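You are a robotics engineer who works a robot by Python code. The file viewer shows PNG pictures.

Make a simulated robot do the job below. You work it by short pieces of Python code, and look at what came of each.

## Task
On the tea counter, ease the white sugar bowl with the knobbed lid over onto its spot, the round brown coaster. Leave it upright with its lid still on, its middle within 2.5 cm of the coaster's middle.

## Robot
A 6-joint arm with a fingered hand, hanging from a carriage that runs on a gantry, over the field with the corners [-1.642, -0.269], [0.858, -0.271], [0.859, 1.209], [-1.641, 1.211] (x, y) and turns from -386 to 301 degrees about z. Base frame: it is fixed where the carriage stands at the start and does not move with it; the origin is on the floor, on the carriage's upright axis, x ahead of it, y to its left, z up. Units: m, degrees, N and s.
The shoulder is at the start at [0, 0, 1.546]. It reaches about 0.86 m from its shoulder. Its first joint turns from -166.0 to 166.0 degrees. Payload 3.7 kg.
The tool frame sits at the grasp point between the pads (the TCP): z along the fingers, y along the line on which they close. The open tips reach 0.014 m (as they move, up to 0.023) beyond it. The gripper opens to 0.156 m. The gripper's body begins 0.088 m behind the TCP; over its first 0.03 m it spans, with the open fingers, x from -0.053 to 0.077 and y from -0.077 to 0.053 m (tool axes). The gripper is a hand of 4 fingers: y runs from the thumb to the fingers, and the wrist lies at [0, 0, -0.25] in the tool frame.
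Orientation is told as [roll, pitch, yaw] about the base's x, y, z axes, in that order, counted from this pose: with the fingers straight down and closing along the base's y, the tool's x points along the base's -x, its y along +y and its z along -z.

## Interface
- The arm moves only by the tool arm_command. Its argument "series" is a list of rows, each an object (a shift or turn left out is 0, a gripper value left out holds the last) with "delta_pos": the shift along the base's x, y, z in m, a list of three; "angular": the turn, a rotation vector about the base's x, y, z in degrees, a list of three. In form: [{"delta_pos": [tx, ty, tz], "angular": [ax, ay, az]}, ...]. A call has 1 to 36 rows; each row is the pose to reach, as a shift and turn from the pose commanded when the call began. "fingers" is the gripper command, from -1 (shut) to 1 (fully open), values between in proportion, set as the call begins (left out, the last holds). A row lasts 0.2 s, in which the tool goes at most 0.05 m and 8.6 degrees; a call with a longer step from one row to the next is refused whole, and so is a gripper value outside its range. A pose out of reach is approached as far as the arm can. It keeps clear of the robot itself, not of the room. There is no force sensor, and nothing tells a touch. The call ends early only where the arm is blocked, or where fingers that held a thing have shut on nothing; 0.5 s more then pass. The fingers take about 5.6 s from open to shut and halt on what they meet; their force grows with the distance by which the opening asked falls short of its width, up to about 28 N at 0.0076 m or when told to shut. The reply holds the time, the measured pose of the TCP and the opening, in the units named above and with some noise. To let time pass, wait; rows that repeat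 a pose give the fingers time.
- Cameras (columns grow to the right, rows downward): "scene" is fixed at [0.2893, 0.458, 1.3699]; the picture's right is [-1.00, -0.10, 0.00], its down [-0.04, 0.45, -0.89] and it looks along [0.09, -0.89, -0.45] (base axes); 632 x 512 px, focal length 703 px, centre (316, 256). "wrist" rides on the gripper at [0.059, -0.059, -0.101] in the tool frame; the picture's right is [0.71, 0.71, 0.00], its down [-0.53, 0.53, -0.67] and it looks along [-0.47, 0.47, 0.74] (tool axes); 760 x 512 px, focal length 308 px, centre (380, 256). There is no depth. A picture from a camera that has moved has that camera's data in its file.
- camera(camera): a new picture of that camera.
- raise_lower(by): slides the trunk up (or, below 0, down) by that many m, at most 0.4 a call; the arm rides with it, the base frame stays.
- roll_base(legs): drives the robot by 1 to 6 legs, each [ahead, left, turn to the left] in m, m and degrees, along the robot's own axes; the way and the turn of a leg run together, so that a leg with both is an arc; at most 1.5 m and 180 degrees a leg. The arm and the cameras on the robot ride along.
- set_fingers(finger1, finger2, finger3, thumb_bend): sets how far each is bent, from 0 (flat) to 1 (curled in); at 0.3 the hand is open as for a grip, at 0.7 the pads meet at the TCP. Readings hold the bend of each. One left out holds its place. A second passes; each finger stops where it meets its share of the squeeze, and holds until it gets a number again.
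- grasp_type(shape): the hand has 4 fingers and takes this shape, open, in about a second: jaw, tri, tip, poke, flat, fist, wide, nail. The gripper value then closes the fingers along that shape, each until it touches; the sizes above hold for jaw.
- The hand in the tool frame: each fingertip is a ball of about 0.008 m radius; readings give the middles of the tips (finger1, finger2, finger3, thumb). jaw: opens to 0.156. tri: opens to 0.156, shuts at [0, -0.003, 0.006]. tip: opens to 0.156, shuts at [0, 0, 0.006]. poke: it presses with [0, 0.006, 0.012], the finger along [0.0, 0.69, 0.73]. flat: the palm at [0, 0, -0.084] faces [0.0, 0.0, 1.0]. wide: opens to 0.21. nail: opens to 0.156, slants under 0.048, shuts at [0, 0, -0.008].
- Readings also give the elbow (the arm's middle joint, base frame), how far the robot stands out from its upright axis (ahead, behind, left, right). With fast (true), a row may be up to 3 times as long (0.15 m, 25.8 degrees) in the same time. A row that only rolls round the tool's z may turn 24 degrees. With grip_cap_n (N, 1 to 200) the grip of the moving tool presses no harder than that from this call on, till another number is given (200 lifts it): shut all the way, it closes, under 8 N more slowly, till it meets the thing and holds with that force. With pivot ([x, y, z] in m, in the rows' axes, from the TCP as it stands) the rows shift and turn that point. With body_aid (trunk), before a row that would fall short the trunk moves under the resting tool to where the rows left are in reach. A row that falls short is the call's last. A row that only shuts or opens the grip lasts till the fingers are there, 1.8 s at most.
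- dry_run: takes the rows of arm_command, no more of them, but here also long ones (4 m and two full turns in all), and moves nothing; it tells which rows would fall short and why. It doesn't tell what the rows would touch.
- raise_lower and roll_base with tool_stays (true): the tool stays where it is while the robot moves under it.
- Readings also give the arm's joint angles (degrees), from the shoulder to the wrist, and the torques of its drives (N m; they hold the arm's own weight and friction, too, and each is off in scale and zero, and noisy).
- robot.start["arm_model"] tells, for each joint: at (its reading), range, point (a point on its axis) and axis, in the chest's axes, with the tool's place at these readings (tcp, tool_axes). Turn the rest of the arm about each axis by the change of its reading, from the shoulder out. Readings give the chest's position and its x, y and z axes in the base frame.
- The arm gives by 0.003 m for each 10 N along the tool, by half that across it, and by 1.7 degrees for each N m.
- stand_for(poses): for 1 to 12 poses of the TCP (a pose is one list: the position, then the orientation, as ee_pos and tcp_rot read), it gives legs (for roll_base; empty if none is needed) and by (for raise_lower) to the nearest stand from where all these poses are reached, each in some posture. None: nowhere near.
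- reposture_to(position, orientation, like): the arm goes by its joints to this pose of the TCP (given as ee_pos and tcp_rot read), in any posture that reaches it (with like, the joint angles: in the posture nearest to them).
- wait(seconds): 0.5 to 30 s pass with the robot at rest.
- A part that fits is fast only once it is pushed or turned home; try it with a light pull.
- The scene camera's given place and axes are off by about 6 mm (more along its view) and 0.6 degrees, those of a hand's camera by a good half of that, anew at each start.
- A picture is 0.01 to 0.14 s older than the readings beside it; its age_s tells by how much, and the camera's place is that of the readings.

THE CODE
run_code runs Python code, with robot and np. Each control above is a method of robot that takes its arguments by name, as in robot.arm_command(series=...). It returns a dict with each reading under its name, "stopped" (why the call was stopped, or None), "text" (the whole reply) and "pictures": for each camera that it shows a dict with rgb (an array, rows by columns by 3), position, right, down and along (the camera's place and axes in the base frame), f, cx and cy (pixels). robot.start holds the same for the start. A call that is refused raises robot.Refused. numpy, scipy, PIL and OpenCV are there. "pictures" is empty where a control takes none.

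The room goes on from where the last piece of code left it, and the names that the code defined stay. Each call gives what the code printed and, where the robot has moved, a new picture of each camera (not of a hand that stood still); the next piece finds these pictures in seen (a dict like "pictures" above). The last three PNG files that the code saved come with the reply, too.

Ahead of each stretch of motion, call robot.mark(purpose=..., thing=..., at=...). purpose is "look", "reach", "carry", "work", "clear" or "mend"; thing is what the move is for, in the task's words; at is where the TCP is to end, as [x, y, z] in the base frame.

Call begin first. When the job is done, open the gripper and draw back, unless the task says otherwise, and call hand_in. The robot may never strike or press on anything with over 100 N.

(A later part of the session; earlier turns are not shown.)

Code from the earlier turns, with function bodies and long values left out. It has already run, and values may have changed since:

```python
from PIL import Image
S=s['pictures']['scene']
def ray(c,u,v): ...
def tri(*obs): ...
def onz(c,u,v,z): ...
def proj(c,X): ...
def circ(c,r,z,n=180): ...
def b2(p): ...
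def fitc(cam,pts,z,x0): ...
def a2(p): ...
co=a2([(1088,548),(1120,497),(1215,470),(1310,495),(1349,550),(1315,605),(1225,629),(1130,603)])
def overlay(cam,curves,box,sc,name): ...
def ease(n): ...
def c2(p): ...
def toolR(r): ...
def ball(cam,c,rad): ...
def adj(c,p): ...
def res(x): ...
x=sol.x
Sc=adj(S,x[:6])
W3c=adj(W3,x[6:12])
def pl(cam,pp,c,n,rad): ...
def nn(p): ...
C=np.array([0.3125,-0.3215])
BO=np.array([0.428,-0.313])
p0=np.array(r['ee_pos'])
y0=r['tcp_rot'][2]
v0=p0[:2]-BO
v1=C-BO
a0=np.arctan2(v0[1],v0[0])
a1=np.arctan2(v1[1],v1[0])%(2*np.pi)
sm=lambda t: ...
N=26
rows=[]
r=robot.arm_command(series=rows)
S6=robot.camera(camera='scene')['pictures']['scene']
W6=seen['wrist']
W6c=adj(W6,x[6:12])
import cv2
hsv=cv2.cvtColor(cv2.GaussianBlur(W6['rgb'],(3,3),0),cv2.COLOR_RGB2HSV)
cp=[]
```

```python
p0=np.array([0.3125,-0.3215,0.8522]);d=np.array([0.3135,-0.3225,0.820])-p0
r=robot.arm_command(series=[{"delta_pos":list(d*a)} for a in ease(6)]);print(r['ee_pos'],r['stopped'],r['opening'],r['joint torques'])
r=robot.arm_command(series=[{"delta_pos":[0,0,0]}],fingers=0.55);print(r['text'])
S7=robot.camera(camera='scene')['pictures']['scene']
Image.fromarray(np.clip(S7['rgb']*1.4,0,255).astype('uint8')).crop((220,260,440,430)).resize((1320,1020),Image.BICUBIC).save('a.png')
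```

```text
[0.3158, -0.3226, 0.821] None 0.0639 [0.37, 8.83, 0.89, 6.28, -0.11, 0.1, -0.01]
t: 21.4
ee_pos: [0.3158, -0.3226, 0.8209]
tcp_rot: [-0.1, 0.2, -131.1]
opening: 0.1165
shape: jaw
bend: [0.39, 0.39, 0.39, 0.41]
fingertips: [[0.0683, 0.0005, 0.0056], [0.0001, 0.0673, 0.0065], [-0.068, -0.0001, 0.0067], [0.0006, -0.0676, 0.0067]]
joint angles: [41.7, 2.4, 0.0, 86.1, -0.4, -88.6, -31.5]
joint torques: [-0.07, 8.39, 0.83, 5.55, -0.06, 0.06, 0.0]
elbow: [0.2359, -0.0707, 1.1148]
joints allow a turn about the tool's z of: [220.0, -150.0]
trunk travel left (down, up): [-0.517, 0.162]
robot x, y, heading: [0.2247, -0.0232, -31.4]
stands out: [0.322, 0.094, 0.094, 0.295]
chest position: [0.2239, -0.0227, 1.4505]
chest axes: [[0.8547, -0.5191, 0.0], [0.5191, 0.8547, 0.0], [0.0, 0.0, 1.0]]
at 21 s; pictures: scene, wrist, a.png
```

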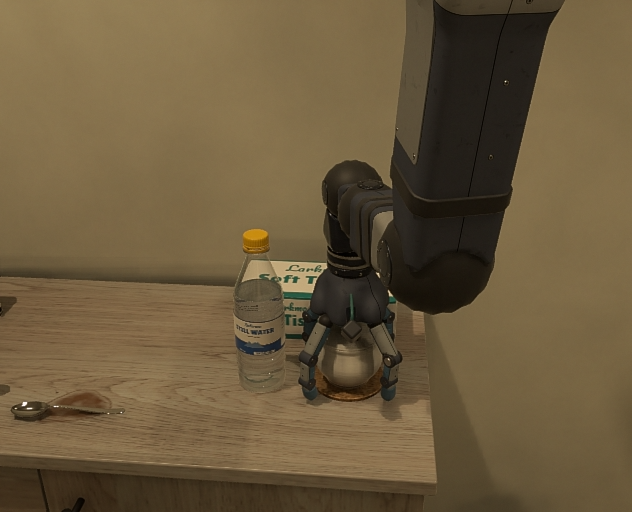

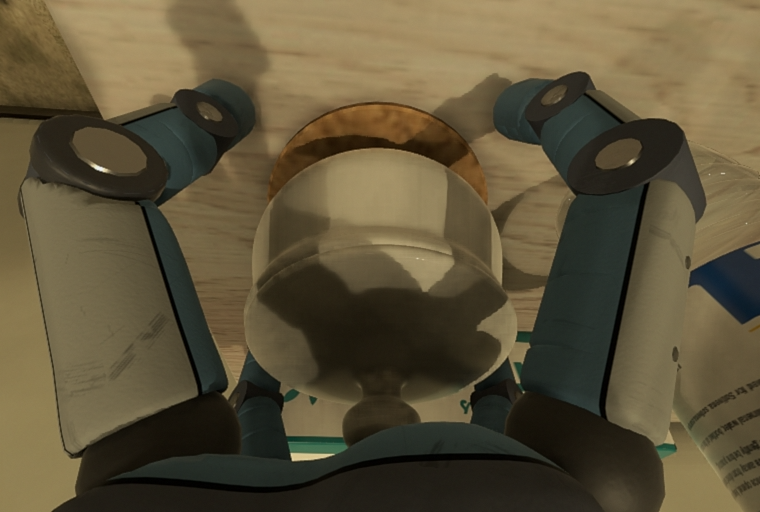

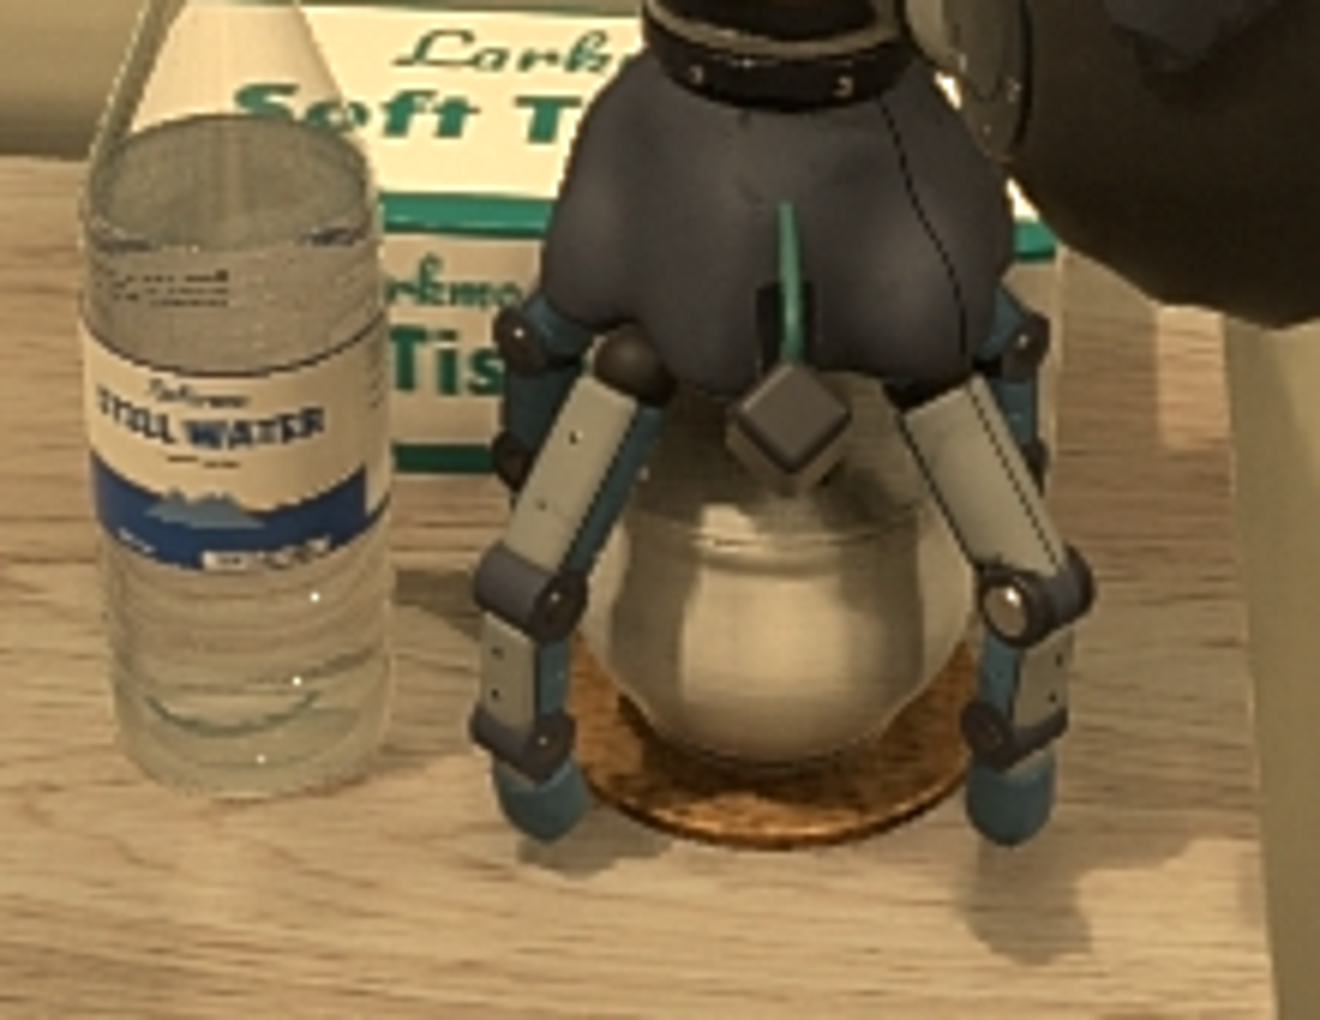

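```python
robot.mark(purpose="clear",thing="white sugar bowl",at=[0.316,-0.323,1.05])
r=robot.raise_lower(by=0.13);print(r['ee_pos'],r['stopped'])
r=robot.arm_command(series=[{"delta_pos":[0,0,0.10*a]} for a in ease(7)],fingers=1);print(r['ee_pos'],r['stopped'],r['opening'])
S8=robot.camera(camera='scene')['pictures']['scene']
Image.fromarray(np.clip(S8['rgb']*1.3,0,255).astype('uint8')).crop((290,300,410,410)).resize((1080,990),Image.BICUBIC).save('a.png')
Image.fromarray((S8['rgb']//2+S['rgb']//2)).crop((0,220,460,512)).resize((1380,876),Image.BICUBIC).save('b.png')
```

```text
[0.3163, -0.3224, 0.9497] None
[0.3171, -0.3213, 1.0516] None 0.1546
at 25 s; pictures: scene, wrist, a.png, b.png
```

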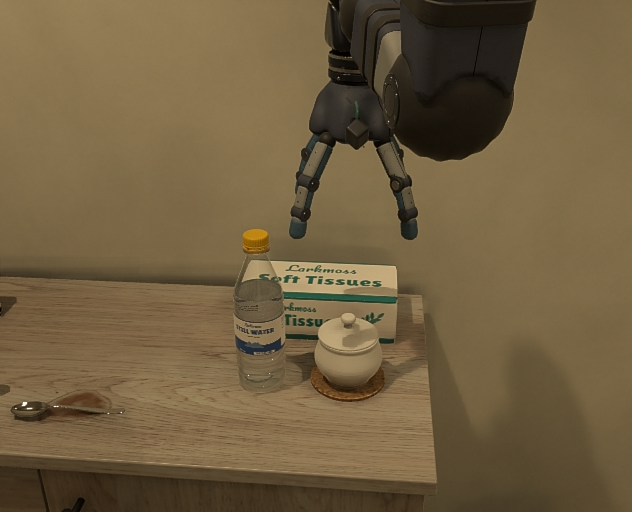

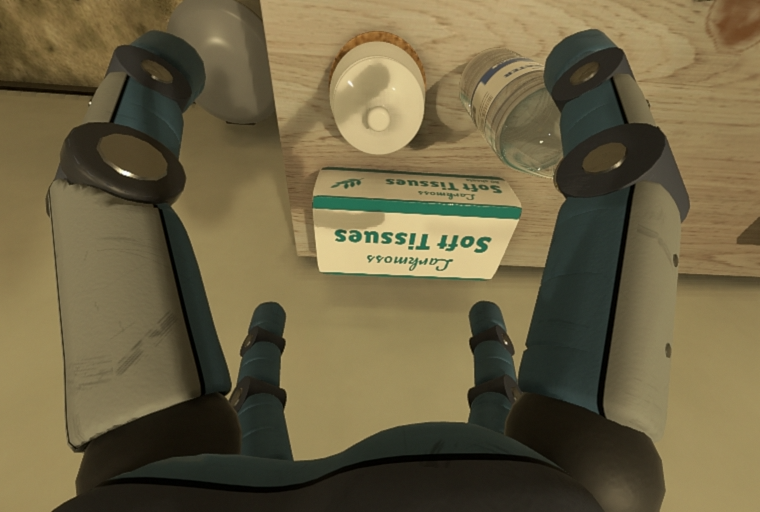

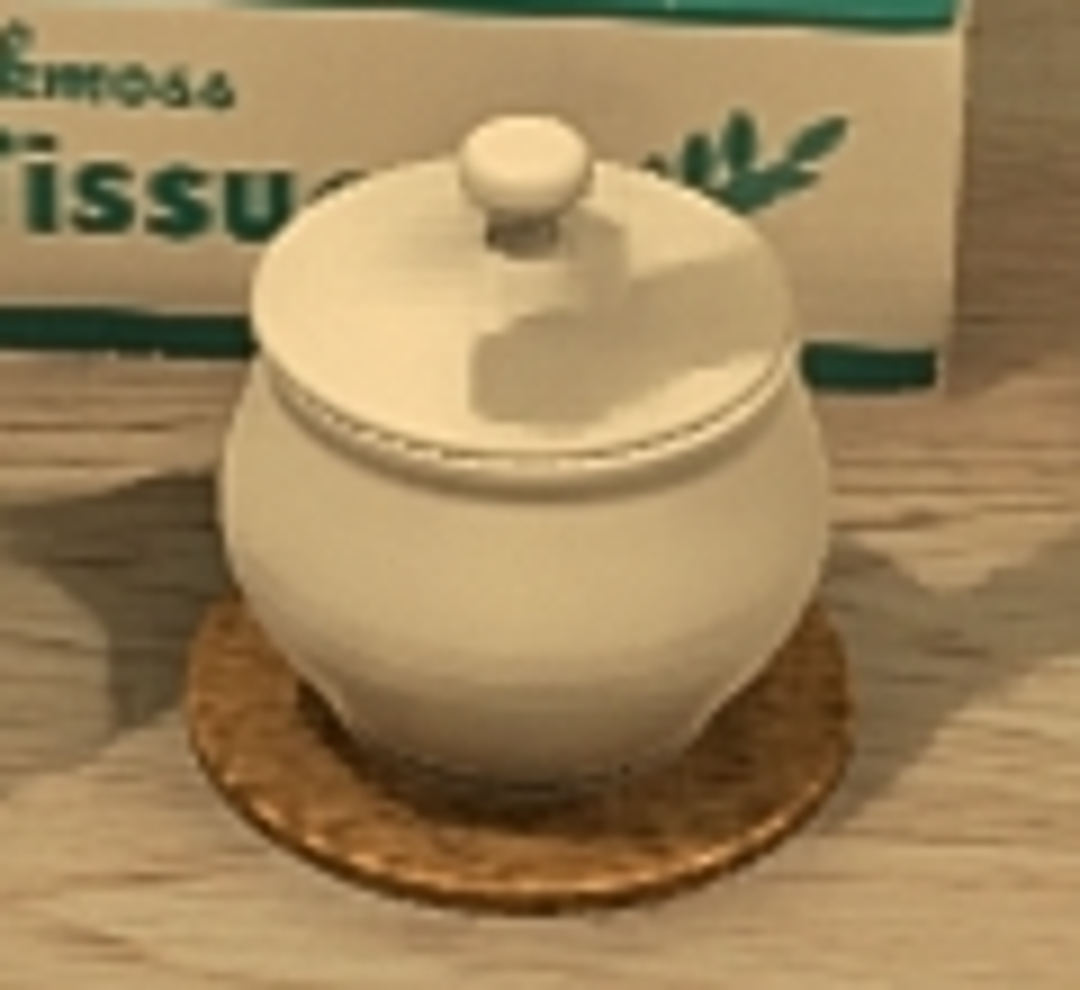

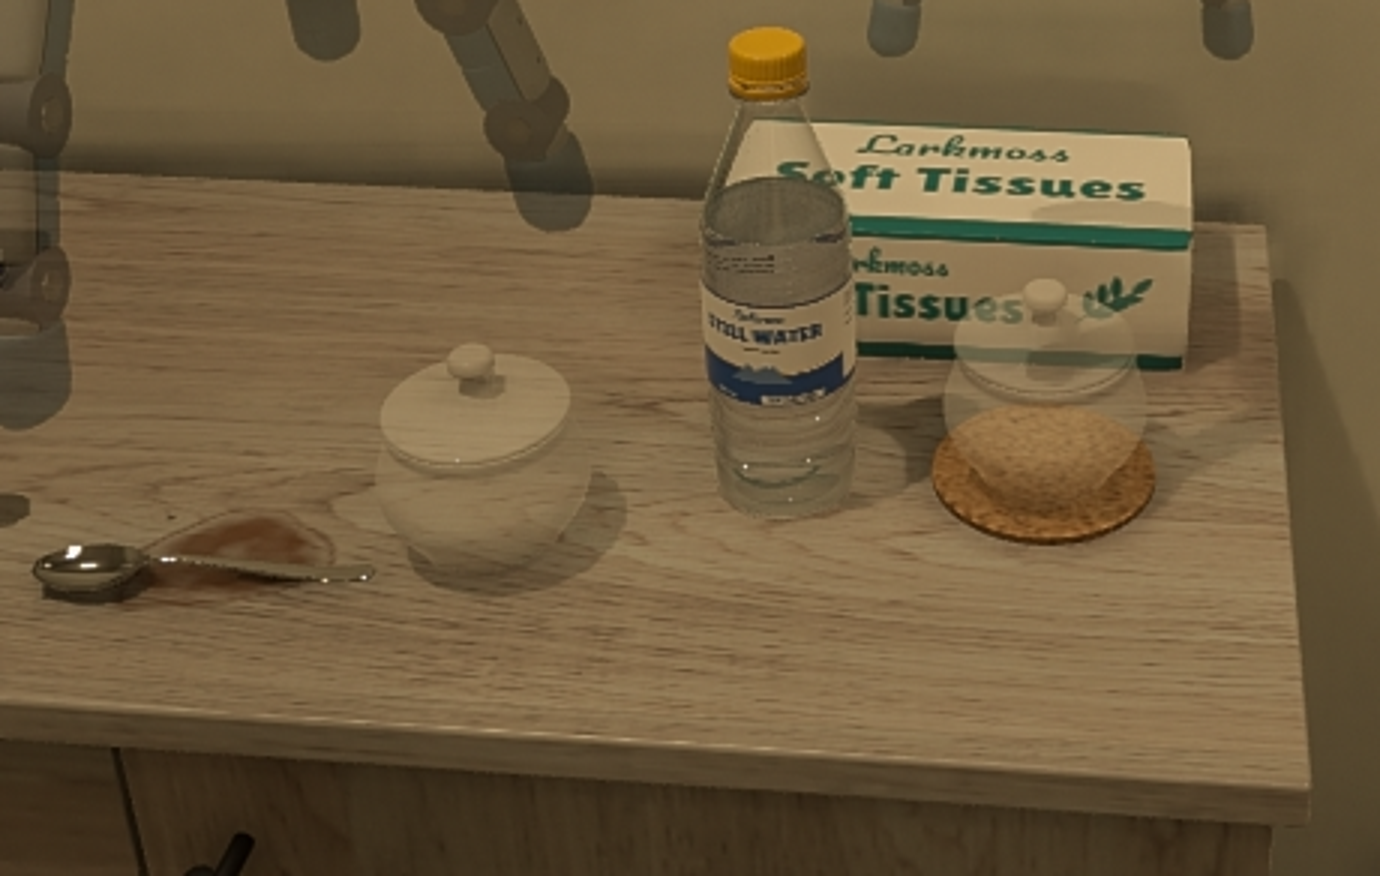

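```python
g=lambda p:[(290+(u+.5)/9-.5,300+(v+.5)/9-.5) for u,v in p]
fb=fitc(Sc,g([(345,728),(385,772),(450,797),(525,805),(600,797),(665,768),(705,728)]),0.803,[.31,-.32,.03])[0]
fc=fitc(Sc,co,0.803,[.31,-.32,.05])[0];print(fb,fc,np.linalg.norm(fb[:2]-fc[:2]))
```

```text
[ 0.3143 -0.3212  0.0285] [ 0.3135 -0.3225  0.0503] 0.001465005626018424
at 25 s; pictures: none, as the robot has not moved
```

Request:
hand_in()

```text
Handed in.
```

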